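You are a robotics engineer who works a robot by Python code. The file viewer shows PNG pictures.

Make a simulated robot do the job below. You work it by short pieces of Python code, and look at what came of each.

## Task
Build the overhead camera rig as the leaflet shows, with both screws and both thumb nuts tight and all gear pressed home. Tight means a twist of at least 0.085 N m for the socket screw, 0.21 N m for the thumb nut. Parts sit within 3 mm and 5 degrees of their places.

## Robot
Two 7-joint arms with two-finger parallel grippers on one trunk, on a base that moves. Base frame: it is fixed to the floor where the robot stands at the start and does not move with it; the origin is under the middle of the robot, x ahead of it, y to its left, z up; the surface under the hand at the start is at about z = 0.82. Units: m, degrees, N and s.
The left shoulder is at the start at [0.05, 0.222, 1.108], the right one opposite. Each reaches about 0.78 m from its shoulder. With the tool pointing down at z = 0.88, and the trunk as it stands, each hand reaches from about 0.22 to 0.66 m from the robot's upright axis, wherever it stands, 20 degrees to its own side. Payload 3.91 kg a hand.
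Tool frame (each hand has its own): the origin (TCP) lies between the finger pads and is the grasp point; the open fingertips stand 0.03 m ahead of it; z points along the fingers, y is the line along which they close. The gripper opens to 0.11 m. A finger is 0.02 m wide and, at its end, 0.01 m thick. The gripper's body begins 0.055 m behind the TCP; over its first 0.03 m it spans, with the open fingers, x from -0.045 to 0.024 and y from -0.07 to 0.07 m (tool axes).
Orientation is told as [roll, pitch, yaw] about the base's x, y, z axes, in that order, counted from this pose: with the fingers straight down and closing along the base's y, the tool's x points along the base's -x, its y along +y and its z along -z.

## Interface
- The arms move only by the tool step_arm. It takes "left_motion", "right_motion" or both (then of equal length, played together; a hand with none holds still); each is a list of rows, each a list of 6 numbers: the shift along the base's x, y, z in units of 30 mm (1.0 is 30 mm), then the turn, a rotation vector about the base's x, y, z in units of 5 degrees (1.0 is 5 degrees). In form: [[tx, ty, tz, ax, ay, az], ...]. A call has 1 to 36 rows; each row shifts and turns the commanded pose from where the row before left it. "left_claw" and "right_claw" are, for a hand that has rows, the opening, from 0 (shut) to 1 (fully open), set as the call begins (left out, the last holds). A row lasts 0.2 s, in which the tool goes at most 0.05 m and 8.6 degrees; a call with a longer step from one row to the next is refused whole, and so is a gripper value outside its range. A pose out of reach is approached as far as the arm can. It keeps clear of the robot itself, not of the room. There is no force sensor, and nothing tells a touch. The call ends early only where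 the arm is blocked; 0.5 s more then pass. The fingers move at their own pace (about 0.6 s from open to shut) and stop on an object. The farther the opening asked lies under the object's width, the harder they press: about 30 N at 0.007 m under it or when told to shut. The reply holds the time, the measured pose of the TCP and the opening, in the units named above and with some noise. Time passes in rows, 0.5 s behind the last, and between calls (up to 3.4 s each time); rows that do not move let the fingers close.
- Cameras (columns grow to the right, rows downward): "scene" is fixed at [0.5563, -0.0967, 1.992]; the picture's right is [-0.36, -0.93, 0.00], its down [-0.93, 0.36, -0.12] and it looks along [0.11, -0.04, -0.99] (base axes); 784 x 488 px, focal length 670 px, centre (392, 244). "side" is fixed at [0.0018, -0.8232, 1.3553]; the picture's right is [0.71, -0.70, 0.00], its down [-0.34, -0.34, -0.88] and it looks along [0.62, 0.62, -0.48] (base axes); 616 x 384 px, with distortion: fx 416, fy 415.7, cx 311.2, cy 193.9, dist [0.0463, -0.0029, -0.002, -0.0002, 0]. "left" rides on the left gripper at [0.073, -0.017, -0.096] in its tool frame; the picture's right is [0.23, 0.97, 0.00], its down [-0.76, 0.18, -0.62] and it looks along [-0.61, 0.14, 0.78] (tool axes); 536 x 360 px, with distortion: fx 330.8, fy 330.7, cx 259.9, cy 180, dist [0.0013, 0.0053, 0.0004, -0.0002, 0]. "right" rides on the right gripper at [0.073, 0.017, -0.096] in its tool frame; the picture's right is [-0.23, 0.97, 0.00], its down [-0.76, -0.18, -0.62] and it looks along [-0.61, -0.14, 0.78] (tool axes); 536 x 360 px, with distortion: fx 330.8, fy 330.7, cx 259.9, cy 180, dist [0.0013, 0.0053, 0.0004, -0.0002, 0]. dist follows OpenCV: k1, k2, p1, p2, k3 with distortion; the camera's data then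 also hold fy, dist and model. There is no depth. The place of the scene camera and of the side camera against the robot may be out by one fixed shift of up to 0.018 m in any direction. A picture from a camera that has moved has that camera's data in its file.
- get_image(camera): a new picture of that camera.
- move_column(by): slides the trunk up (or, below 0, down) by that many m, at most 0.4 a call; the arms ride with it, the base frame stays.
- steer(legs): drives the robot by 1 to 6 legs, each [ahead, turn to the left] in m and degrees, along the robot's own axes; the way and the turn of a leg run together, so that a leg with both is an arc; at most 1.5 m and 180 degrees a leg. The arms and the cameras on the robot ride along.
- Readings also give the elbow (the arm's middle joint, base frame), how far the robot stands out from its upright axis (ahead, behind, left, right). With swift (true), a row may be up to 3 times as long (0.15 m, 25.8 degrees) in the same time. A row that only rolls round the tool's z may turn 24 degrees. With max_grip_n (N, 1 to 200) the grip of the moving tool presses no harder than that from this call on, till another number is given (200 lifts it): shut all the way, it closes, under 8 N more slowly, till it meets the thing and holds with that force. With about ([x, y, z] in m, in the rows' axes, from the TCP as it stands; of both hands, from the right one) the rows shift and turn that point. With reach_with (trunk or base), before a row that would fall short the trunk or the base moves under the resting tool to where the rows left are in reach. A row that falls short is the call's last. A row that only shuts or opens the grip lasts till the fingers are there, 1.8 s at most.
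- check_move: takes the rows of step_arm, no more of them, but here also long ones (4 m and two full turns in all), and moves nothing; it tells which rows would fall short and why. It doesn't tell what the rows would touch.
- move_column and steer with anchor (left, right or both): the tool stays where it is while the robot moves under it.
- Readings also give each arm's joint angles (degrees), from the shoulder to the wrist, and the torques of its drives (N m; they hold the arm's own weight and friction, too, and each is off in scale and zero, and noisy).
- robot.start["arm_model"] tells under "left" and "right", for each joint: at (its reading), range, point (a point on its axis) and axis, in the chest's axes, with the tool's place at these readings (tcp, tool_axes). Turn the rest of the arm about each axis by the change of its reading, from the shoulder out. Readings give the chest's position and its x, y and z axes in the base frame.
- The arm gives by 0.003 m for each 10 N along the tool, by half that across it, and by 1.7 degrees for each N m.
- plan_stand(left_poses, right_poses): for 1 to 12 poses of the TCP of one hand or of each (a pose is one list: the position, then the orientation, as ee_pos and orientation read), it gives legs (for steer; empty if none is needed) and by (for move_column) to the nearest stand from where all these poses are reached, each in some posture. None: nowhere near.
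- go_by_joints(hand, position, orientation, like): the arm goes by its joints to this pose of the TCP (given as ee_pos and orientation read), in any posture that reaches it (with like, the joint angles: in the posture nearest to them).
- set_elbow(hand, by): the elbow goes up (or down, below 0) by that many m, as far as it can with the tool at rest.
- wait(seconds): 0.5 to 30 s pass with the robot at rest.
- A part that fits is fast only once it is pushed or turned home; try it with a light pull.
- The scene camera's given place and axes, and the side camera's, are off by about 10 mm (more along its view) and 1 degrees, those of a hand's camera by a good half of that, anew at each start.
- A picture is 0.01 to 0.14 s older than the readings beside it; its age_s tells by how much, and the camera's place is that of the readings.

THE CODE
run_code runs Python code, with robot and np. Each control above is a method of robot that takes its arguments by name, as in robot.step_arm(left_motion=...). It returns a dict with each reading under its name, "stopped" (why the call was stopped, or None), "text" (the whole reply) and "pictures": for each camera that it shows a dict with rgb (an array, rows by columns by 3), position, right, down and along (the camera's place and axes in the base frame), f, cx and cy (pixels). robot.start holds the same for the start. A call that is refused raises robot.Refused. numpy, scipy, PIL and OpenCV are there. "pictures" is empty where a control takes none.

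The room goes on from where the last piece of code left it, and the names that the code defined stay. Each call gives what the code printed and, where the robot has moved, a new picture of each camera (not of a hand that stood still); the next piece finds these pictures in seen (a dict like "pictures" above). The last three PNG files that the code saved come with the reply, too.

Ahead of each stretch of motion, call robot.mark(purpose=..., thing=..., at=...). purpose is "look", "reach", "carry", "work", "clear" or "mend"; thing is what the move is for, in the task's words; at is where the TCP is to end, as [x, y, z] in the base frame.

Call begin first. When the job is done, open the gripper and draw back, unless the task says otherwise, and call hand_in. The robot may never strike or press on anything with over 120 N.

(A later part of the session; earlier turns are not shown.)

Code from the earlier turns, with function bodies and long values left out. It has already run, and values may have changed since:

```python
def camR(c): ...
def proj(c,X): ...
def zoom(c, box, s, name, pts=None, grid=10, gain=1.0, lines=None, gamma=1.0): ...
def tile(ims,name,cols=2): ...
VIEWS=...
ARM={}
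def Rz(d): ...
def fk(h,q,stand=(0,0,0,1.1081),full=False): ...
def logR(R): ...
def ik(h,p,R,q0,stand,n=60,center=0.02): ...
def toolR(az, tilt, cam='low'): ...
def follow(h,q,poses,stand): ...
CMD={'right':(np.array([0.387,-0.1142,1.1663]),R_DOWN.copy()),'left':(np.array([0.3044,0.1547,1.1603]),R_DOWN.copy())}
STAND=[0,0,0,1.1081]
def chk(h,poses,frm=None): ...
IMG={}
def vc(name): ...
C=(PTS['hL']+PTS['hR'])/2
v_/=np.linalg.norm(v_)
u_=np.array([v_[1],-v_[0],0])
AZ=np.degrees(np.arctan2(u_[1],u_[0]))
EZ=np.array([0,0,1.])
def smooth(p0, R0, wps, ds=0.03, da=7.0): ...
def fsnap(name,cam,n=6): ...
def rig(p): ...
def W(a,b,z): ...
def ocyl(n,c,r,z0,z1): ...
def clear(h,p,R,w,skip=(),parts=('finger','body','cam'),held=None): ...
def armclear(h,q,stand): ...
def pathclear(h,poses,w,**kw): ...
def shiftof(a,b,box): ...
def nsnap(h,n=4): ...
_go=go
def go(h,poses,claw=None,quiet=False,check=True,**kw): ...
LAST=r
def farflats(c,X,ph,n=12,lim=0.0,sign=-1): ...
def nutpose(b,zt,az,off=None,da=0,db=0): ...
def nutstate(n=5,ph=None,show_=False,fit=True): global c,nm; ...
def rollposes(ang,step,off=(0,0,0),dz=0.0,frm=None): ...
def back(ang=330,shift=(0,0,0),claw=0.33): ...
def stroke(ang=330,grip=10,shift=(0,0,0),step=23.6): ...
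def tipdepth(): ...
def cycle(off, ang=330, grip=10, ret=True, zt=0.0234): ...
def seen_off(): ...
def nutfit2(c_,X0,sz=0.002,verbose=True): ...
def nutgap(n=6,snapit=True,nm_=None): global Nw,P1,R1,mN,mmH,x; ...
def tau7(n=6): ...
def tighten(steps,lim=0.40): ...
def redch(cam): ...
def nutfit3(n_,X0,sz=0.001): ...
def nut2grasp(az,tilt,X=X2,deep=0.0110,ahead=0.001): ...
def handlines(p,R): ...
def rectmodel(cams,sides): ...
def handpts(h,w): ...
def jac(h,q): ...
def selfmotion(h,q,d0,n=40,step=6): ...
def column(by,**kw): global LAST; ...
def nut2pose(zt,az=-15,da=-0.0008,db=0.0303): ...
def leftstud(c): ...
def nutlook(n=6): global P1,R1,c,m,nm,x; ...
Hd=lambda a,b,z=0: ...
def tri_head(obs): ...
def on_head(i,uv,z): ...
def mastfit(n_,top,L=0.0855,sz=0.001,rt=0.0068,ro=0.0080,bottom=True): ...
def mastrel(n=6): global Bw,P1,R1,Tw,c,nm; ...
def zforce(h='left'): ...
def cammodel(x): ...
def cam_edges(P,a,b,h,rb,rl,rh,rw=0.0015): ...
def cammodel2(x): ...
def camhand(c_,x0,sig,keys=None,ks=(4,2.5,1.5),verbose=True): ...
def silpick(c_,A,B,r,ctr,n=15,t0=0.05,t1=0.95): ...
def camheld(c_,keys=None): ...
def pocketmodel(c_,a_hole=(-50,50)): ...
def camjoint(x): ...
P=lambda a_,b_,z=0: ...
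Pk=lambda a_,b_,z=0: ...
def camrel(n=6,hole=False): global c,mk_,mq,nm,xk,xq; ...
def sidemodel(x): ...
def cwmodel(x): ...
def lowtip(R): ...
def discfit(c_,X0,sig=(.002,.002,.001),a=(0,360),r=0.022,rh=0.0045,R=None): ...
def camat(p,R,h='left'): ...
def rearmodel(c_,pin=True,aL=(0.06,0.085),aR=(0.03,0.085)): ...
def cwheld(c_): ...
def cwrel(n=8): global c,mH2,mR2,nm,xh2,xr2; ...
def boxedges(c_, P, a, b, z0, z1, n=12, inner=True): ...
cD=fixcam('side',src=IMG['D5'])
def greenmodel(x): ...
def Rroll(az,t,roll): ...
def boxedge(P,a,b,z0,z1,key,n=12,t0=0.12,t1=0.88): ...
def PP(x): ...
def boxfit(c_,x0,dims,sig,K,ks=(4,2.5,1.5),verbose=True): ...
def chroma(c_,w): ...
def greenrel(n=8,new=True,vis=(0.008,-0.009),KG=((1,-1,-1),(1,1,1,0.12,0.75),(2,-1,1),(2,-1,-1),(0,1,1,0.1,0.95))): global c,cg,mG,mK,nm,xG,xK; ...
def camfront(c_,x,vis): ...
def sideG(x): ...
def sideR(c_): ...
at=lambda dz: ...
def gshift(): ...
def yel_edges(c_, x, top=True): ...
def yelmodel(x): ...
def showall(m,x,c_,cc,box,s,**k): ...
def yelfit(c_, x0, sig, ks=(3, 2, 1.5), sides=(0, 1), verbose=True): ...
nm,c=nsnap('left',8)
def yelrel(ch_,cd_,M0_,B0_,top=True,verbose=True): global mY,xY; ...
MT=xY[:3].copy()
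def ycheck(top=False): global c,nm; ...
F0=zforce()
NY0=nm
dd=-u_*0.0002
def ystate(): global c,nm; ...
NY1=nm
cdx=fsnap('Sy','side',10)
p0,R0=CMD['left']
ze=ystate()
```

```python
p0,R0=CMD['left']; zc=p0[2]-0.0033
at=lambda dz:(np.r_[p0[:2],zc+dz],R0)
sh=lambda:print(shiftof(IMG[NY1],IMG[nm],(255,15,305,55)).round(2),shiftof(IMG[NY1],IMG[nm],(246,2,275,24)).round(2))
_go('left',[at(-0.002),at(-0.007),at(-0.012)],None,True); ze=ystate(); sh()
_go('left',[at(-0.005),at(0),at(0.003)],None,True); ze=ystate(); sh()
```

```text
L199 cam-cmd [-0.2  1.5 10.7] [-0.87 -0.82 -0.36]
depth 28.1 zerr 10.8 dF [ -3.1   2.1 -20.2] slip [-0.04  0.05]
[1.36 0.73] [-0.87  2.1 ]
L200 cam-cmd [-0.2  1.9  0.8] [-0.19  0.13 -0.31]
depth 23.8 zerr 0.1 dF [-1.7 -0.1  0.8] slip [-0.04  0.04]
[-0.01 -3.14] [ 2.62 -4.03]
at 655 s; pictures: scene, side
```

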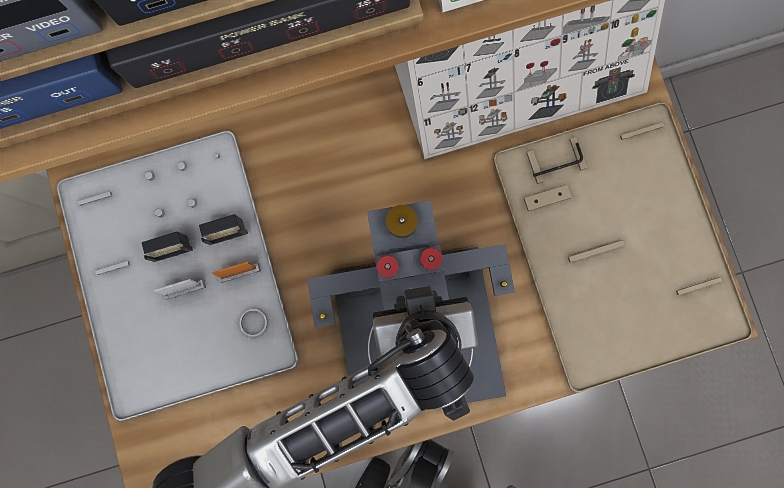

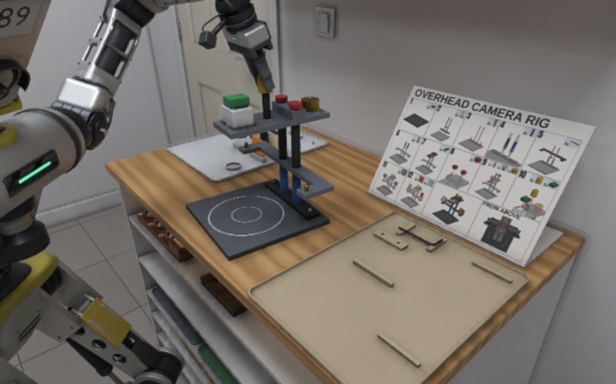

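```python
XL1=np.array([0.8363,0.2266,0.86]); XL2=np.array([0.8284,0.1267,0.86]); best=[]
for k in VIEWS:
    if k[0] in 'LR' and k[1:].isdigit():
        c_=vc(k)
        for nme,X in(('1',XL1),('2',XL2)):
            uv=proj(c_,X)[0]; dz=(X-c_['position'])@camR(c_)[:,2]
            if dz>0.03 and 25<uv[0]<510 and 15<uv[1]<185: 
                d_=(c_['position']-X); best.append((round(float(np.linalg.norm(d_)),2),k,nme,tuple(uv.round()),round(float(np.degrees(np.arctan2(d_[1],d_[0])))),round(float(np.degrees(np.arcsin(d_[2]/np.linalg.norm(d_)))))))
best.sort(key=lambda t:t[0]); print([(b[0],b[1],b[2],b[4],b[5]) for b in best[:50]])
cs=fsnap('S11a','scene',12)
tile([zoom(vc('L193'),(410,30,536,135),6,None,gamma=0.7),zoom(cs,(130,200,260,305),6,None,gamma=0.7)],'a.png')
```

```text
[(0.29, 'L73', '1', -144, 71), (0.29, 'L73', '2', 148, 74), (0.33, 'L89', '2', 179, 61), (0.49, 'L141', '2', -116, 47), (0.49, 'L142', '2', -116, 47), (0.49, 'L143', '2', -116, 47), (0.49, 'L144', '2', -116, 46), (0.5, 'L139', '2', -116, 47), (0.5, 'L140', '2', -116, 47), (0.51, 'L78', '2', -137, 53), (0.53, 'L77', '2', -137, 55), (0.53, 'L100', '2', -138, 55), (0.54, 'L76', '2', -138, 56), (0.55, 'L99', '2', -137, 56), (0.56, 'L98', '2', -137, 57), (0.56, 'L115', '2', -115, 43), (0.56, 'L141', '1', -111, 40), (0.56, 'L142', '1', -111, 40), (0.56, 'L143', '1', -111, 40), (0.56, 'L144', '1', -111, 39), (0.57, 'L139', '1', -111, 40), (0.57, 'L140', '1', -111, 40), (0.57, 'L195', '2', -145, 40), (0.57, 'L196', '2', -145, 39), (0.57, 'L197', '2', -145, 39), (0.57, 'L198', '2', -145, 40), (0.57, 'L199', '2', -146, 39), (0.57, 'L200', '2', -145, 40), (0.59, 'L193', '2', -145, 42), (0.59, 'L194', '2', -145, 41), (0.6, 'L184', '2', -152, 34), (0.6, 'L185', '2', -152, 34), (0.6, 'L186', '2', -152, 34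), (0.6, 'L187', '2', -152, 34), (0.61, 'L182', '2', -152, 35), (0.61, 'L183', '2', -152, 34), (0.61, 'L188', '2', -152, 34), (0.61, 'L192', '2', -145, 43), (0.64, 'L193', '1', -136, 38), (0.65, 'L184', '1', -143, 31), (0.65, 'L185', '1', -143, 31), (0.65, 'L186', '1', -143, 31), (0.65, 'L187', '1', -143, 31), (0.66, 'L182', '1', -143, 32), (0.66, 'L183', '1', -143, 31), (0.66, 'L188', '1', -143, 31), (0.66, 'L192', '1', -136, 39)]
at 655 s; pictures: a.png
```

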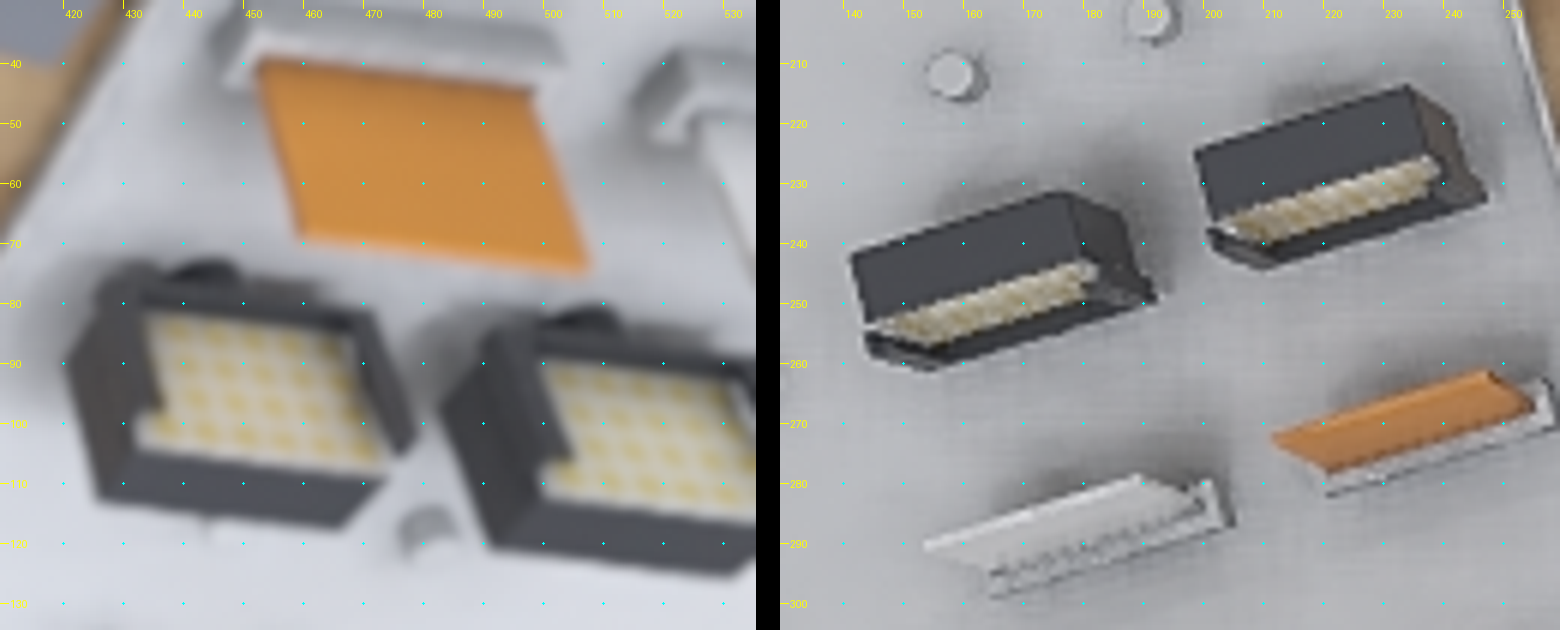

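```python
tile([zoom(vc('L73'),(110,100,360,235),3.2,None,gamma=0.6),zoom(vc('L89'),(140,90,390,225),3.2,None,gamma=0.6)]+[zoom(vc('L142'),(u-40,v-25,u+45,v+21),9.4,None,gamma=0.6) for u,v in[proj(vc('L142'),XL2)[0].astype(int)]]+[zoom(cD,(235,115,290,145),14.5,None,gamma=0.6)],'a.png',2)
q0=np.array(LAST['left_joint angles'])
for nme,X,sv in(('lamp2',XL2,-1),('lamp2',XL2,1),('lamp1',XL1,-1),('lamp1',XL1,1)):
  for t in(10,15,20):
    R=toolR(-4.6,t,'low'); R2=toolR(AZ,t,'low'); off=lambda R:-R[:,2]*0.012
    p1=np.r_[X[:2],0.889-0.016]+off(R); p2=W(-0.0465,sv*0.144,0.1075+0.0645-0.016)+off(R2); p0,R0=CMD['left']
    mid=[(W(-0.20,0.1,0.25),R2),(W(-0.24,-0.05,0.25),R2),(W(-0.15,-0.144,0.22),R2)] if sv<0 else []
    ps=smooth(p0,R0,[(p0+EZ*0.05,R0),(p0+EZ*0.03+v_*0.13,R),(p1+EZ*0.07,R),(p1,R),(p1+EZ*0.1,R)]+mid+[(p2+EZ*0.04,R2),(p2,R2)])
    Q,E=follow('left',q0,ps,STAND); i=int(np.argmin([np.linalg.norm(p-p1) for p,_ in ps]))
    print(nme,sv,t,'maxE %.4f'%E.max(),Q[i].round(),Q[-1].round(),clear('left',p1,R,0.076,skip=(nme,)),clear('left',p2,R2,0.076),min(armclear('left',q,STAND) for q in Q[i:]))
```

```text
lamp2 -1 10 maxE 0.0046 [-34. 106.  14.  61. 108. -70.  23.] [-63. 146.  72.  81. 102. -90.  83.] (0.0122, 'finger', 'lamp1') (0.032, 'body', 'headplate') (0.0062, 'fore', 'mast')
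lamp2 -1 15 maxE 0.0076 [-23. 102.   7.  68. 100. -66.  28.] [-61. 146.  70.  85.  99. -88.  86.] (0.0122, 'finger', 'lamp1') (0.032, 'body', 'headplate') (0.0122, 'fore', 'greenOn')
lamp2 -1 20 maxE 0.0095 [ -7.  98.  -5.  74.  90. -64.  33.] [-60. 146.  68.  89.  95. -87.  90.] (0.0122, 'finger', 'lamp1') (0.032, 'body', 'headplate') (0.0113, 'fore', 'greenOn')
lamp2 1 10 maxE 0.0002 [-35. 106.  15.  61. 108. -69.  23.] [ 11. 116.  -4. 114. 108. -82.  60.] (0.0122, 'finger', 'lamp1') (0.032, 'body', 'headplate') (0.0958, 'fore', 'mast')
lamp2 1 15 maxE 0.0002 [-23. 102.   7.  68. 100. -66.  28.] [ 16. 117.  -8. 118. 104. -79.  63.] (0.0122, 'finger', 'lamp1') (0.032, 'body', 'headplate') (0.0933, 'fore', 'camera')
lamp2 1 20 maxE 0.0001 [ -7.  98.  -5.  74.  90. -64.  33.] [ 20. 117. -11. 122.  99. -77.  66.] (0.0122, 'finger', 'lamp1') (0.032, 'body', 'headplate') (0.0904, 'fore', 'camera')
lamp1 -1 10 maxE 0.0046 [-16.  97.   4.  51. 102. -75.   8.] [-63. 146.  72.  81. 102. -90.  83.] (0.0122, 'finger', 'lamp2') (0.032, 'body', 'headplate') (0.0062, 'fore', 'mast')
lamp1 -1 15 maxE 0.0075 [ 17.  98. -30.  59.  99. -69.  12.] [-61. 146.  70.  85.  99. -88.  86.] (0.0122, 'finger', 'lamp2') (0.032, 'body', 'headplate') (0.0122, 'fore', 'greenOn')
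lamp1 -1 20 maxE 0.0400 [ 31. 101. -46.  66. 100. -61.  16.] [-60. 146.  68.  89.  95. -87.  90.] (0.0122, 'finger', 'lamp2') (0.032, 'body', 'headplate') (0.0113, 'fore', 'greenOn')
lamp1 1 10 maxE 0.0002 [-16.  97.   4.  51. 102. -75.   8.] [ 11. 117.  -5. 114. 108. -81.  60.] (0.0122, 'finger', 'lamp2') (0.032, 'body', 'headplate') (0.0944, 'fore', 'shelf')
lamp1 1 15 maxE 0.0001 [ 17.  98. -30.  59.  99. -69.  12.] [ 16. 117.  -8. 118. 104. -79.  63.] (0.0122, 'finger', 'lamp2') (0.032, 'body', 'headplate') (0.0933, 'fore', 'camera')
lamp1 1 20 maxE 0.0001 [ 31. 101. -46.  66.  99. -61.  16.] [ 20. 117. -11. 122.  99. -77.  66.] (0.0122, 'finger', 'lamp2') (0.032, 'body', 'headplate') (0.0904, 'fore', 'camera')
at 655 s; pictures: a.png
```

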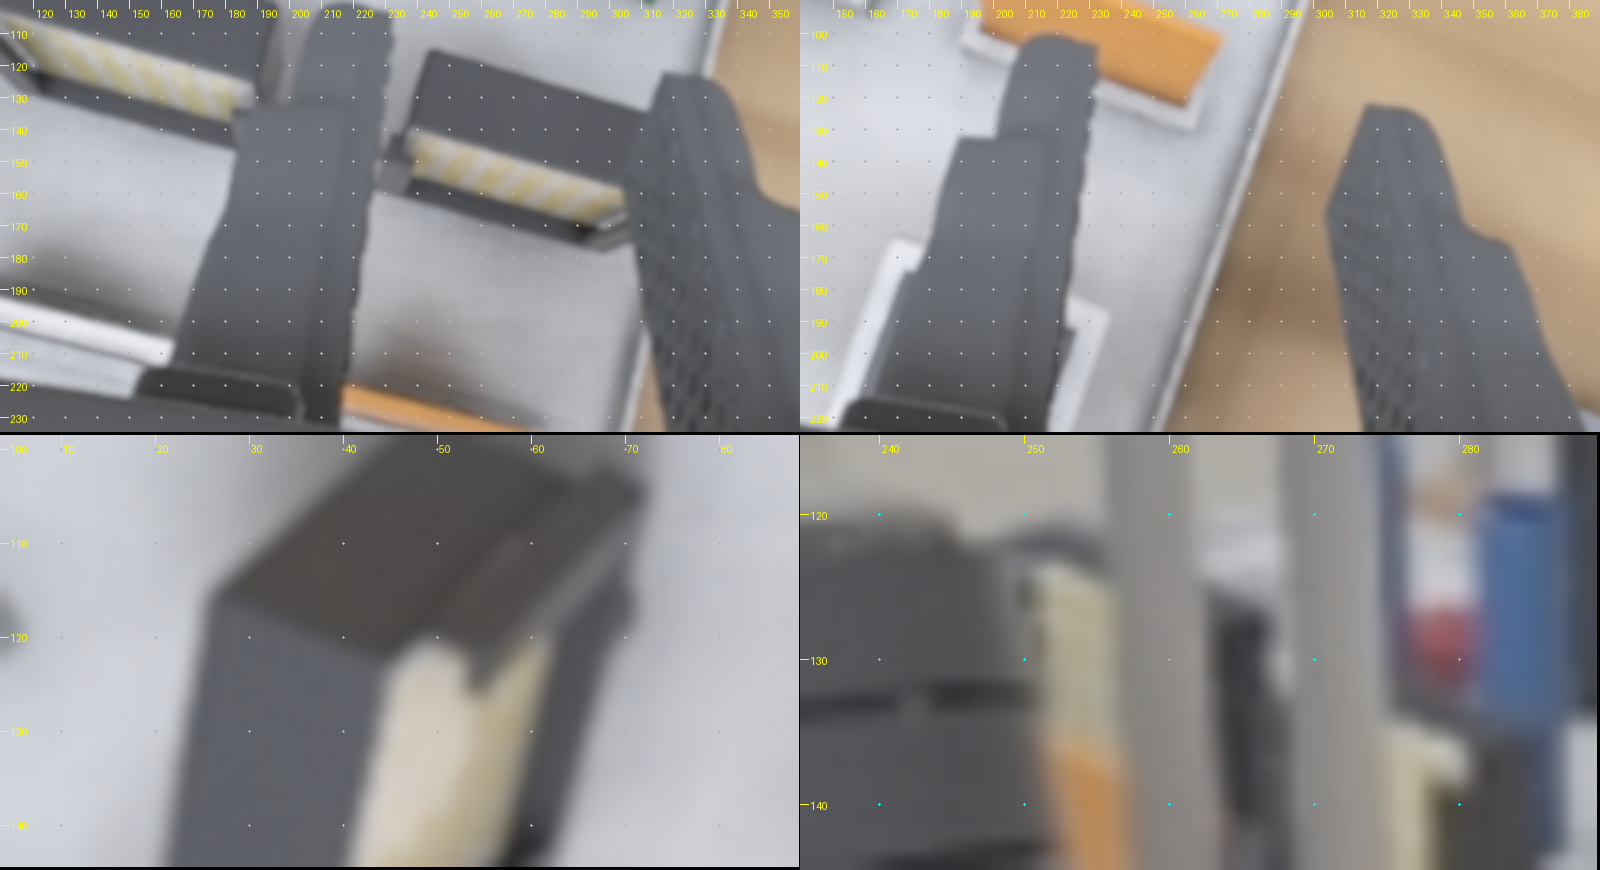

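```python
ocyl('beaconOn',MT[:2],0.016,C[2]+0.287,C[2]+0.329)
XF={'orange':np.array([0.755,0.1316,0.894]),'white':np.array([0.763,0.2316,0.894])}
def lampplan(X,sv,t):
    R=toolR(-4.6,t,'low'); R2=toolR(AZ,t,'low'); off=lambda R:-R[:,2]*0.012
    p1=np.r_[X[:2],0.889-0.016]+off(R); p2=W(-0.0465,sv*0.144,0.1075+0.0645-0.016)+off(R2)
    mid=[(W(-0.17,0.17,0.23),R2),(W(-0.245,0.0,0.24),R2),(W(-0.17,-0.15,0.23),R2)] if sv<0 else []
    return [(p1+EZ*0.07,R),(p1,R),(p1+EZ*0.1,R)]+mid+[(p2+EZ*0.04,R2),(p2,R2)]
for hd in(-51,-70,-85):
  for dz in(0,0.08,0.15):
    st=[STAND[0],STAND[1],hd,STAND[3]+dz]; w=lampplan(XL2,-1,15)
    qs,e=ik('left',*w[0],np.array([-10,105,0,65,100,-68,25.]),st)
    ps=smooth(*w[0],w[1:]); Q,E=follow('left',qs,ps,st); i=int(np.argmin([np.linalg.norm(p-w[1][0]) for p,_ in ps]))
    print(hd,dz,'maxE %.4f'%E.max(),Q[i].round(),Q[-1].round(),min(armclear('left',q,st) for q in Q),pathclear('left',ps[i+3:],0.065))
```

```text
-51 0 maxE 0.0275 [-22. 103.   6.  68. 100. -66.  28.] [-60. 146.  69.  86.  99. -87.  86.] (0.0028, 'fore', 'beaconOn') ((0.0298, 'finger', 'headplate'), 22)
-51 0.08 maxE 0.0304 [-43. 104.  11.  66. 107. -52.  28.] [-65. 146.  61.  90.  96. -76.  91.] (0.0171, 'fore', 'beaconOn') ((0.0298, 'finger', 'headplate'), 22)
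-51 0.15 maxE 0.0550 [-65. 113.   9.  60. 130. -36.  19.] [-65. 146.  50.  95.  94. -63.  95.] (0.0356, 'fore', 'beaconOn') ((0.0298, 'finger', 'headplate'), 22)
-70 0 maxE 0.0102 [ 54. 119. -79.  73. 108. -61.  20.] [-28. 126.  31. 105. 105. -81.  91.] (0.0061, 'fore', 'beaconOn') ((0.0298, 'finger', 'headplate'), 22)
-70 0.08 maxE 0.0696 [ 52. 113. -91.  71. 113. -47.  20.] [-35. 125.  27. 109.  98. -70.  97.] (0.0254, 'fore', 'beaconOn') ((0.0298, 'finger', 'headplate'), 22)
-70 0.15 maxE 0.1028 [  51.  104. -103.   66.  121.  -36.   16.] [-44. 128.  23. 110.  92. -59. 103.] (0.0463, 'fore', 'beaconOn') ((0.0298, 'finger', 'headplate'), 22)
-85 0 maxE 0.0894 [ 72. 135. -95.  68. 106. -64.  11.] [ 17. 121. -13. 116. 104. -82.  91.] (0.0046, 'fore', 'beaconOn') ((0.0298, 'finger', 'headplate'), 22)
-85 0.08 maxE 0.0946 [  79.  131. -110.   66.  107.  -53.   11.] [ 13. 116. -22. 120.  93. -73.  97.] (0.0195, 'fore', 'beaconOn') ((0.0298, 'finger', 'headplate'), 22)
-85 0.15 maxE 0.1969 [  93.  129. -122.   59.  102.  -49.   10.] [  5. 110. -25. 121.  82. -67. 104.] (0.0337, 'fore', 'beaconOn') ((0.0298, 'finger', 'headplate'), 22)
at 655 s; pictures: none, as the robot has not moved
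```

```python
for hd,dz,t in[(-51,0,15),(-70,0,15),(-70,0.05,25),(-85,0.0,25)]:
    st=[STAND[0],STAND[1],hd,STAND[3]+dz]; w=lampplan(XL2,-1,t)
    qs,e=ik('left',*w[0],np.array([-10,105,0,65,100,-68,25.]),st)
    ps=smooth(*w[0],w[1:]); Q,E=follow('left',qs,ps,st); print(hd,dz,t)
    for j in list(range(8,len(ps),4))+[len(ps)-1]:
        p,R,pts,axs=fk('left',Q[j],st,True); print('  ',j,rig(p).round(),'elb',rig(pts[3]).round(),'wr',rig(pts[5]).round(),Q[j].round(),'%.3f'%E[j],armclear('left',Q[j],st))
print(rig(pts[1]),ARM['left']['rng'])
```

```text
-51 0 15
   8 [ 87. 284. 186.] elb [-225.  387.  316.] wr [ 38. 279. 370.] [ 10. 107.  -4.  78.  97. -87.  31.] 0.000 (0.1025, 'fore', 'shelf')
   12 [-43. 234. 214.] elb [-310.  418.  361.] wr [-93. 232. 398.] [ 38. 122. -26. 111. 108. -85.  47.] 0.000 (0.1808, 'fore', 'beaconOn')
   16 [-164.  175.  229.] elb [-345.  427.  366.] wr [-213.  174.  413.] [ 46. 127. -15. 133. 120. -90.  65.] 0.000 (0.1629, 'fore', 'greenOn')
   20 [-233.   79.  238.] elb [-294.  368.  420.] wr [-282.   79.  421.] [ 16. 128.  27. 138. 132. -87.  91.] 0.000 (0.1507, 'fore', 'greenOn')
   24 [-234.  -38.  239.] elb [-216.  242.  446.] wr [-283.  -38.  423.] [-23. 140.  60. 124. 125. -87. 107.] 0.000 (0.1361, 'fore', 'greenOn')
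   28 [-164. -132.  231.] elb [-153.  154.  382.] wr [-210. -128.  416.] [-53. 146.  79. 101. 108. -97. 107.] 0.027 (0.0645, 'fore', 'greenOn')
   32 [ -56. -145.  213.] elb [-133.  137.  338.] wr [-105. -144.  397.] [ -65.  146.   84.   82.   94. -100.   85.] 0.000 (0.0123, 'fore', 'beaconOn')
   34 [ -50. -144.  168.] elb [-138.  142.  351.] wr [ -99. -144.  351.] [-60. 146.  69.  86.  99. -87.  86.] 0.000 (0.0028, 'fore', 'beaconOn')
-70 0 15
   8 [ 87. 284. 186.] elb [-239.  351.  328.] wr [ 38. 279. 370.] [ 59. 128. -59.  82. 102. -83.  23.] 0.000 (0.1025, 'fore', 'shelf')
   12 [-43. 234. 214.] elb [-318.  386.  305.] wr [-92. 232. 398.] [ 74. 142. -54. 114. 103. -96.  39.] 0.000 (0.1613, 'upper', 'headplate')
   16 [-163.  174.  229.] elb [-344.  395.  281.] wr [-213.  174.  413.] [  82.  145.  -38.  137.  119. -107.   58.] 0.000 (0.1613, 'upper', 'headplate')
   20 [-229.   78.  246.] elb [-278.  357.  355.] wr [-275.   78.  430.] [  59.  134.   -5.  143.  138. -102.   88.] 0.010 (0.1521, 'fore', 'greenOn')
   24 [-234.  -38.  239.] elb [-200.  238.  432.] wr [-283.  -38.  423.] [ 12. 131.  30. 136. 133. -90. 110.] 0.000 (0.13, 'fore', 'greenOn')
   28 [-176. -146.  231.] elb [-153.  133.  430.] wr [-225. -146.  415.] [-21. 134.  44. 116. 119. -89. 108.] 0.000 (0.0907, 'fore', 'greenOn')
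   32 [ -56. -145.  213.] elb [-129.  143.  397.] wr [-105. -145.  397.] [-25. 128.  35. 102. 109. -88.  89.] 0.000 (0.0331, 'fore', 'beaconOn')
   34 [ -50. -144.  168.] elb [-121.  142.  385.] wr [ -99. -144.  351.] [-28. 126.  31. 105. 105. -81.  91.] 0.000 (0.0061, 'fore', 'beaconOn')
-70 0.05 25
   8 [ 85. 283. 186.] elb [-269.  366.  374.] wr [  5. 276. 358.] [ 63. 134. -73.  95.  96. -64.  30.] 0.000 (0.1308, 'fore', 'shelf')
   12 [-44. 234. 214.] elb [-339.  399.  293.] wr [-124.  230.  386.] [ 89. 145. -66. 126.  88. -90.  42.] 0.000 (0.1674, 'upper', 'headplate')
   16 [-147.  184.  244.] elb [-347.  400.  272.] wr [-220.  187.  420.] [  95.  146.  -49.  143.  105. -106.   55.] 0.028 (0.1674, 'upper', 'headplate')
   20 [-201.   69.  292.] elb [-268.  348.  414.] wr [-264.   65.  472.] [ 54. 133.  -6. 143. 129. -99.  89.] 0.071 (0.1674, 'upper', 'headplate')
   24 [-229.  -50.  251.] elb [-185.  199.  491.] wr [-306.  -55.  424.] [ -0. 133.  36. 143. 121. -87. 122.] 0.020 (0.1492, 'fore', 'greenOn')
   28 [-177. -146.  231.] elb [-149.  112.  476.] wr [-257. -146.  404.] [-26. 136.  43. 126. 106. -85. 120.] 0.000 (0.1115, 'fore', 'greenOn')
   32 [ -58. -145.  213.] elb [-123.  139.  439.] wr [-138. -145.  385.] [-27. 127.  32. 113.  95. -81. 101.] 0.000 (0.053, 'fore', 'beaconOn')
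   34 [ -52. -144.  167.] elb [-116.  130.  429.] wr [-132. -144.  339.] [-32. 127.  28. 115.  90. -75. 105.] 0.000 (0.0275, 'fore', 'beaconOn')
-85 0.0 25
   8 [ 85. 284. 186.] elb [-252.  322.  237.] wr [  6. 276. 358.] [ 91. 145. -65.  87.  80. -91.  18.] 0.000 (0.1278, 'upper', 'headplate')
   12 [ -4. 217. 222.] elb [-257.  321.  191.] wr [-83. 214. 394.] [ 103.  146.  -53.  111.   79. -114.   30.] 0.044 (0.1259, 'elbow', 'table')
   16 [-124.   94.  232.] elb [-262.  326.  243.] wr [-203.   94.  405.] [  91.  146.  -38.  139.  107. -114.   67.] 0.090 (0.102, 'fore', 'greenOn')
   20 [-218.   61.  266.] elb [-267.  318.  305.] wr [-289.   64.  442.] [  77.  146.  -10.  143.  137. -114.   86.] 0.040 (0.1313, 'upper', 'headplate')
   24 [-230.  -44.  254.] elb [-201.  221.  410.] wr [-307.  -47.  428.] [  40.  136.   11.  143.  135. -100.  111.] 0.018 (0.111, 'upper', 'headplate')
   28 [-177. -146.  231.] elb [-158.  124.  434.] wr [-257. -146.  403.] [ 10. 132.  16. 131. 115. -91. 114.] 0.000 (0.0803, 'upper', 'greenOn')
   32 [ -58. -145.  213.] elb [-136.  144.  399.] wr [-138. -145.  385.] [ 17. 125.  -6. 119. 101. -87.  95.] 0.000 (0.0423, 'fore', 'beaconOn')
   34 [ -52. -144.  167.] elb [-127.  141.  388.] wr [-132. -144.  339.] [ 16. 123. -12. 123.  95. -81.  99.] 0.000 (0.0186, 'fore', 'beaconOn')
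[-361.72   44.72  230.66] [[ -66.  170.]
 [ -23.  147.]
 [-147.  147.]
 [   2.  144.]
 [-164.  164.]
 [-115.  115.]
 [-172.  172.]]
at 655 s; pictures: none, as the robot has not moved
```

```python
def swivel(h,q,p,R,st,step=2.0,nmax=90):
    A=ARM[h]; lo,hi=A['rng'][:,0]+1,A['rng'][:,1]-1; out=[np.array(q)]
    for sg in(1,-1):
        qq=np.array(q); prev=None; L=[]
        for i in range(nmax):
            pc,Rc,pts,axs=fk(h,qq,st,True); J=np.r_[np.cross(axs,pc-pts).T,0.3*axs.T]; n=np.linalg.svd(J)[2][-1]
            if prev is None: n=n*sg*np.sign(n[2])
            elif n@prev<0: n=-n
            prev=n; q2=qq+n*step/np.abs(n).max()
            for k in range(3):
                pc,Rc,pts,axs=fk(h,q2,st,True); J=np.r_[np.cross(axs,pc-pts).T,0.3*axs.T]; q2=q2+np.degrees(np.linalg.pinv(J)@np.r_[p-pc,0.3*logR(R@Rc.T)])
            if (q2<lo).any() or (q2>hi).any(): break
            qq=q2; L.append(qq)
        out=out+L if sg>0 else L[::-1]+out
    return np.array(out)
for hd in(-51,-62,-72,-82):
  for dz in(0,0.08,0.15):
   for t in(15,25):
    st=[STAND[0],STAND[1],hd,STAND[3]+dz]; w=lampplan(XL2,-1,t); p,R=w[-1]
    q,e=ik('left',p,R,np.array([-30,128,30,105,100,-80,95.]),st); S=swivel('left',q,p,R,st); cl=[armclear('left',s,st)[0] for s in S]; i=int(np.argmax(cl))
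    q1,e1=ik('left',*w[1],np.array([30,105,-50,65,100,-60,25.]),st)
    print(hd,dz,t,'e %.3f'%e,'nat',armclear('left',q,st)[0],'best',cl[i],S[i].round(),rig(fk('left',S[i],st,True)[2][3]).round(),'pick e %.3f'%e1,q1.round())
```

```text
-51 0 15 e 0.000 nat 0.0028 best 0.0028 [-60. 146.  69.  86.  99. -87.  86.] [-138.  142.  351.] pick e 0.000 [ 30.  82. -19.  68.  73. -85.  27.]
-51 0 25 e 0.000 nat 0.009 best 0.009 [-59. 146.  67.  93.  90. -86.  94.] [-140.  144.  356.] pick e 0.000 [ 26.  96. -34.  80.  82. -63.  37.]
-51 0.08 15 e 0.000 nat 0.0171 best 0.0171 [-65. 146.  61.  90.  96. -76.  91.] [-130.  137.  410.] pick e 0.000 [ 29.  82. -33.  66.  78. -70.  29.]
-51 0.08 25 e 0.001 nat 0.0262 best 0.0262 [-65. 146.  61.  97.  84. -78. 100.] [-130.  137.  410.] pick e 0.000 [ 26.  91. -44.  77.  78. -53.  40.]
-51 0.15 15 e 0.019 nat 0.0356 best 0.0356 [-65. 146.  50.  95.  94. -63.  95.] [-129.  138.  477.] pick e 0.000 [ 30.  77. -43.  60.  79. -60.  27.]
-51 0.15 25 e 0.022 nat 0.0422 best 0.0422 [-65. 146.  50. 101.  80. -65. 107.] [-129.  138.  477.] pick e 0.000 [ 27.  84. -51.  71.  75. -45.  41.]
-62 0 15 e 0.000 nat 0.0143 best 0.0351 [-32. 145.  28.  97. 118. -69.  84.] [-166.  125.  432.] pick e 0.000 [ 35. 110. -59.  73. 107. -61.  24.]
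-62 0 25 e 0.000 nat 0.0288 best 0.0419 [-31. 146.  29. 104. 106. -67.  95.] [-171.  125.  437.] pick e 0.000 [ 35. 116. -65.  84. 102. -45.  33.]
-62 0.08 15 e 0.000 nat 0.032 best 0.0486 [-40. 145.  25. 102. 111. -58.  92.] [-148.  105.  488.] pick e 0.000 [ 33. 104. -68.  71. 108. -49.  25.]
-62 0.08 25 e 0.000 nat 0.0419 best 0.0582 [-40. 146.  26. 108.  96. -59. 105.] [-152.  100.  492.] pick e 0.000 [ 31. 109. -72.  81.  98. -34.  38.]
-62 0.15 15 e 0.000 nat 0.048 best 0.0605 [-49. 146.  23. 102. 103. -50.  98.] [-134.   79.  531.] pick e 0.000 [ 31.  96. -73.  65. 109. -41.  24.]
-62 0.15 25 e 0.000 nat 0.056 best 0.0652 [-51. 146.  26. 108.  86. -55. 115.] [-131.   77.  525.] pick e 0.000 [ 27. 100. -76.  75.  96. -26.  41.]
-72 0 15 e 0.000 nat 0.0023 best 0.0485 [-15. 145.   4. 107. 124. -61.  82.] [-183.  109.  462.] pick e 0.000 [ 45. 122. -82.  73. 118. -54.  17.]
-72 0 25 e 0.000 nat 0.017 best 0.0523 [-14. 145.   7. 113. 110. -61.  95.] [-185.  111.  463.] pick e 0.000 [ 44. 127. -85.  84. 112. -39.  24.]
-72 0.08 15 e 0.000 nat 0.0212 best 0.0632 [-24. 145.   1. 111. 116. -49.  90.] [-164.   78.  524.] pick e 0.000 [ 45. 114. -93.  71. 122. -42.  15.]
-72 0.08 25 e 0.000 nat 0.0324 best 0.0713 [-25. 145.   4. 117.  98. -50. 108.] [-164.   75.  524.] pick e 0.000 [ 42. 118. -95.  81. 113. -26.  26.]
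-72 0.15 15 e 0.000 nat 0.0419 best 0.074 [-36. 145.   1. 111. 107. -39.  99.] [-146.   41.  568.] pick e 0.000 [  49.  106. -105.   65.  128.  -34.   12.]
-72 0.15 25 e 0.000 nat 0.0508 best 0.0815 [-37. 146.   4. 117.  86. -43. 121.] [-145.   35.  565.] pick e 0.000 [  43.  109. -105.   75.  117.  -17.   26.]
-82 0 15 e 0.000 nat -0.0169 best 0.0536 [  1. 145. -16. 114. 124. -59.  80.] [-192.  102.  471.] pick e 0.000 [ 58. 131. -97.  69. 119. -55.  10.]
-82 0 25 e 0.000 nat -0.0001 best 0.0551 [  2. 145. -13. 121. 109. -58.  94.] [-193.  105.  471.] pick e 0.000 [ 56. 137. -99.  80. 115. -40.  16.]
-82 0.08 15 e 0.000 nat -0.0186 best 0.0706 [-10. 145. -20. 118. 117. -43.  88.] [-175.   59.  542.] pick e 0.000 [  64.  125. -111.   67.  121.  -45.    9.]
-82 0.08 25 e 0.000 nat -0.0023 best 0.0774 [-11. 145. -17. 125.  97. -44. 109.] [-177.   54.  544.] pick e 0.000 [  59.  129. -113.   78.  117.  -28.   16.]
-82 0.15 15 e 0.000 nat 0.0054 best 0.0819 [-25. 145. -20. 119. 108. -30.  99.] [-158.    5.  591.] pick e 0.000 [  82.  121. -126.   61.  115.  -41.   10.]
-82 0.15 25 e 0.000 nat 0.0194 best 0.0855 [-26. 146. -17. 124.  81. -35. 127.] [-158.   -2.  589.] pick e 0.000 [  69.  122. -127.   72.  118.  -21.   16.]
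at 655 s; pictures: none, as the robot has not moved
```

```python
robot.mark(purpose='work',thing='yellow beacon: seat on mast',at=list(at(0)[0]))
_go('left',[at(-0.001),at(-0.006),at(-0.001)],None,True)
tL=22; RL=toolR(-4.6,tL,'low'); XLt=np.r_[XL2[:2],0.889]; pL=XLt-EZ*0.014-RL[:,2]*0.016
p0,R0=CMD['left']
ps=smooth(p0,R0,[(p0+EZ*0.025-u_*0.008,R0),(p0+EZ*0.048-u_*0.014+v_*0.012,R0),(p0+EZ*0.035+v_*0.12+u_*0.02,toolR(-9,21,'low')),(pL+EZ*0.13-v_*0.03-u_*0.07,toolR(-5.5,tL,'low')),(pL-RL[:,2]*0.06,RL)])
print(len(ps),pathclear('left',ps[2:],0.08),[clear('left',*p,0.08) for p in ps[:3]],chk('left',ps+[(pL,RL)]))
Q,E=follow('left',np.array(LAST['left_joint angles']),ps,STAND); print(Q[-1].round(),E.max(),min(armclear('left',q,STAND) for q in Q))
robot.mark(purpose='clear',thing='yellow beacon',at=list(ps[1][0]))
go('left',[(p0,R0)]*3+ps[:2],claw=0.74,quiet=True,check=False)
robot.mark(purpose='reach',thing='lamp',at=list(pL))
go('left',ps[2:])
nm,c=nsnap('left',8); N1=nm; c1l=c
zoom(c,(130,0,420,200),5,'a.png',grid=10,gamma=0.6,pts=proj(c,[XLt+Rz(-4.6)@[a*0.0103,b*0.0323,0] for a in(1,-1) for b in(1,-1)]))
```

```text
17 ((0.0078, 'finger', 'beaconOn'), 0) [(0.0238, 'finger', 'beaconOn'), (0.0171, 'finger', 'beaconOn'), (0.0078, 'finger', 'beaconOn')] True
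[ 21. 104. -25.  83.  91. -70.  36.] 0.0001134788357801627 (0.1333, 'fore', 'shelf')
t=661.1 left cmd [0.8    0.129  0.9455] meas-cmd [ 0.6 -0.4  0.1] [-0.19 -0.08 -0.28] fk-cmd [ 0.4  0.9 -0.5] [-0.32 -0.11 -0.37] open 0.0811
   q [ 36.6  98.8 -34.1  83.1  84.3 -75.2  35.4] tau [4.57, 10.8, 6.05, -1.35, -0.32, 0.4, 0.01] chest z 1.0628 stopped: None
L201 cam-cmd [ 0.4  1.8 -0.5] [-0.26  0.02 -0.42]
at 661 s; pictures: scene, left, side, a.png
```

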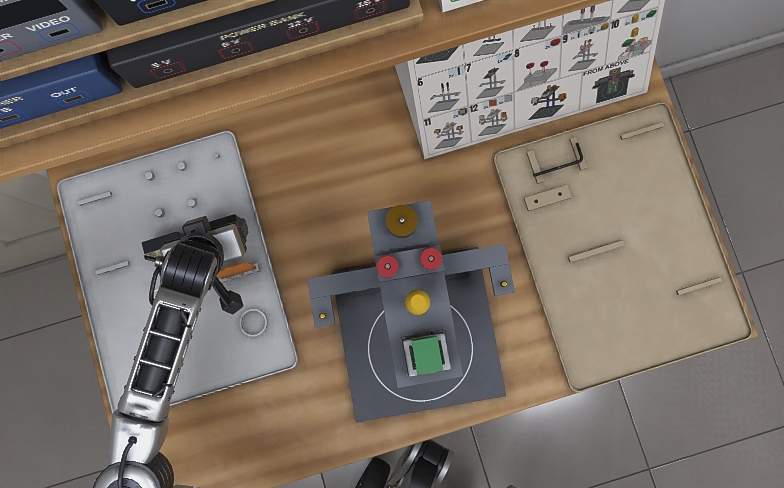

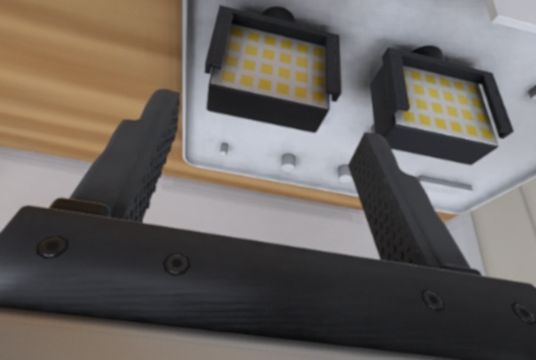

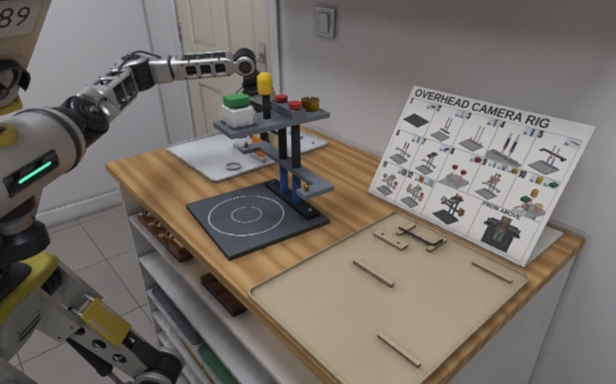

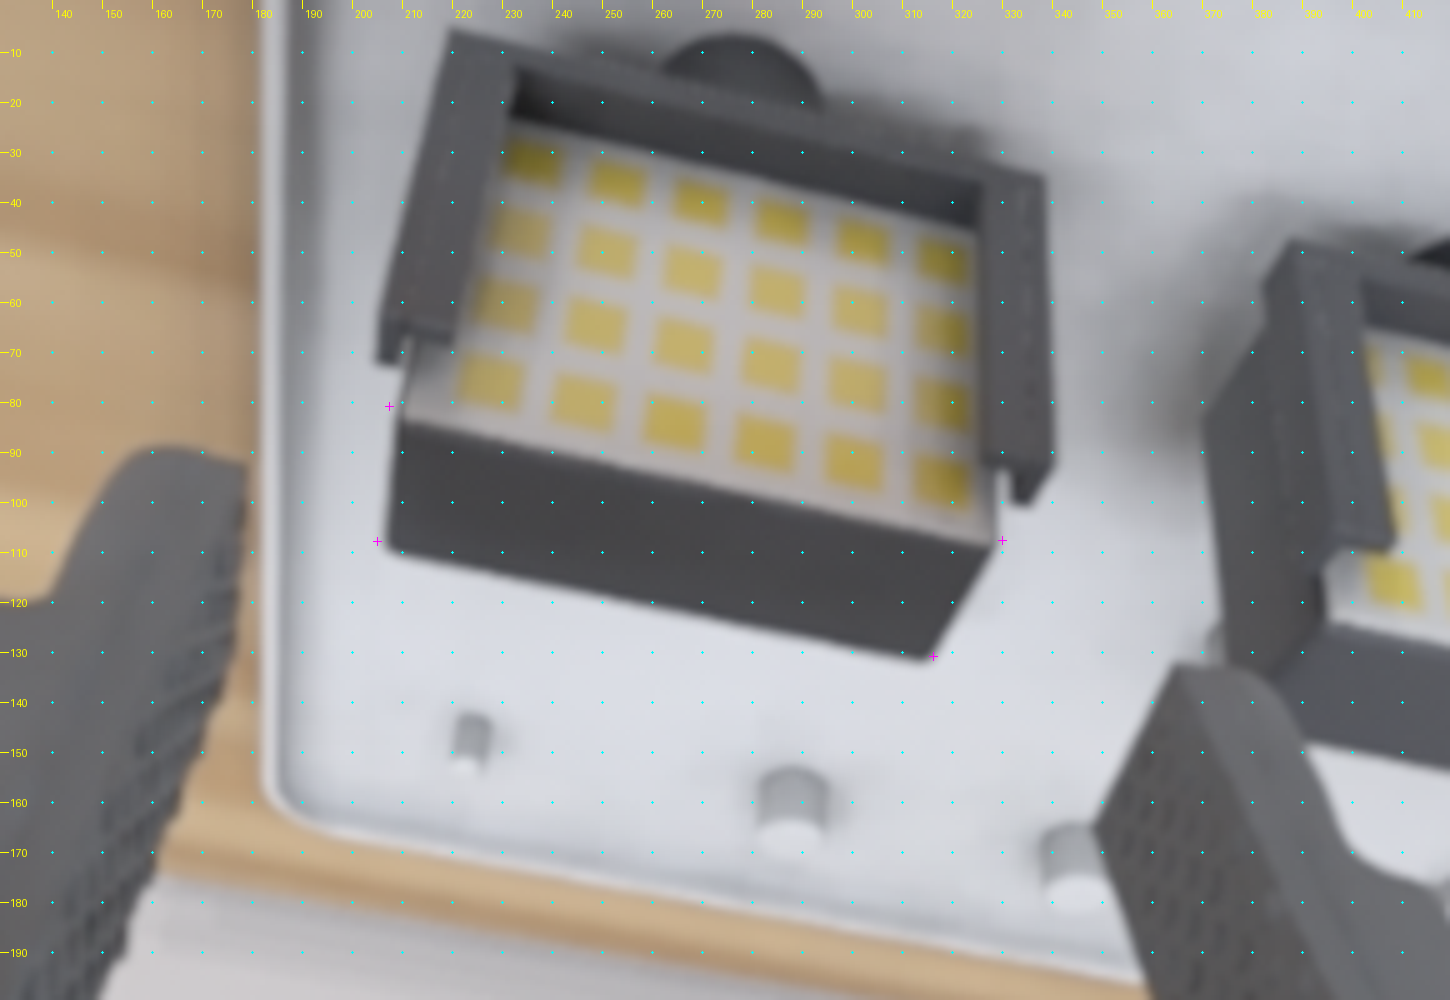

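```python
LN=['A','B','H','F','Bo','Bi','Zt','Hb','Fb','t','Bl','tf','fa','fr','Ht','led']
def lamp_pts(s):
    A,B,H,F,Bo,Bi,Zt,Hb,Fb,t,Bl,tf,fa,fr,Ht,led=s; d={}
    for n,g in(('R',-1),('L',1)):
        d.update({'tf'+n:(-A,g*B,0),'tb'+n:(A,g*B,0),'bb'+n:(A,g*B,-H),'fb'+n:(-F,g*Bo,-Hb),'ft'+n:(-F,g*Bo,-Zt),'wo'+n:(-Fb,g*Bo,-Zt),'wi'+n:(-Fb,g*Bi,-Zt),'wb'+n:(-Fb,g*Bo,-Hb),'lb'+n:(-F+t,g*Bl,-Zt),'lf'+n:(-F,g*Bl,-Zt),'fl'+n:(-F,g*Bl,-Hb+tf),'lw'+n:(-F+t,g*Bi,-Zt),
                  'fk'+n:(-A-led,g*0.026,-Hb+tf),'lt'+n:(-A-led,g*0.026,-0.001)})
    return {k:np.array(v) for k,v in d.items()}
obs2={'tfR':(209,83.3),'tfL':(328.5,108.5),'tbR':(207,109.5),'tbL':(315.5,132),'fbR':(219.5,5.3),'fbL':(338.5,35),'ftR':(205.5,63),'ftL':(340.7,93),'woR':(204.5,72.5),'woL':(336,101),'wiR':(209.5,73),'wiL':(331.3,100.5),'lbR':(220,69),'lbL':(325.5,93),'flR':(232.5,13.5),'flL':(325.5,36)}
zoom(c1l,(360,35,525,175),8,'a.png',grid=10,gamma=0.55)
zoom(c1l,(195,0,350,140),8,'b.png',grid=10,gamma=0.45)
```

```text
at 661 s; pictures: a.png, b.png
```

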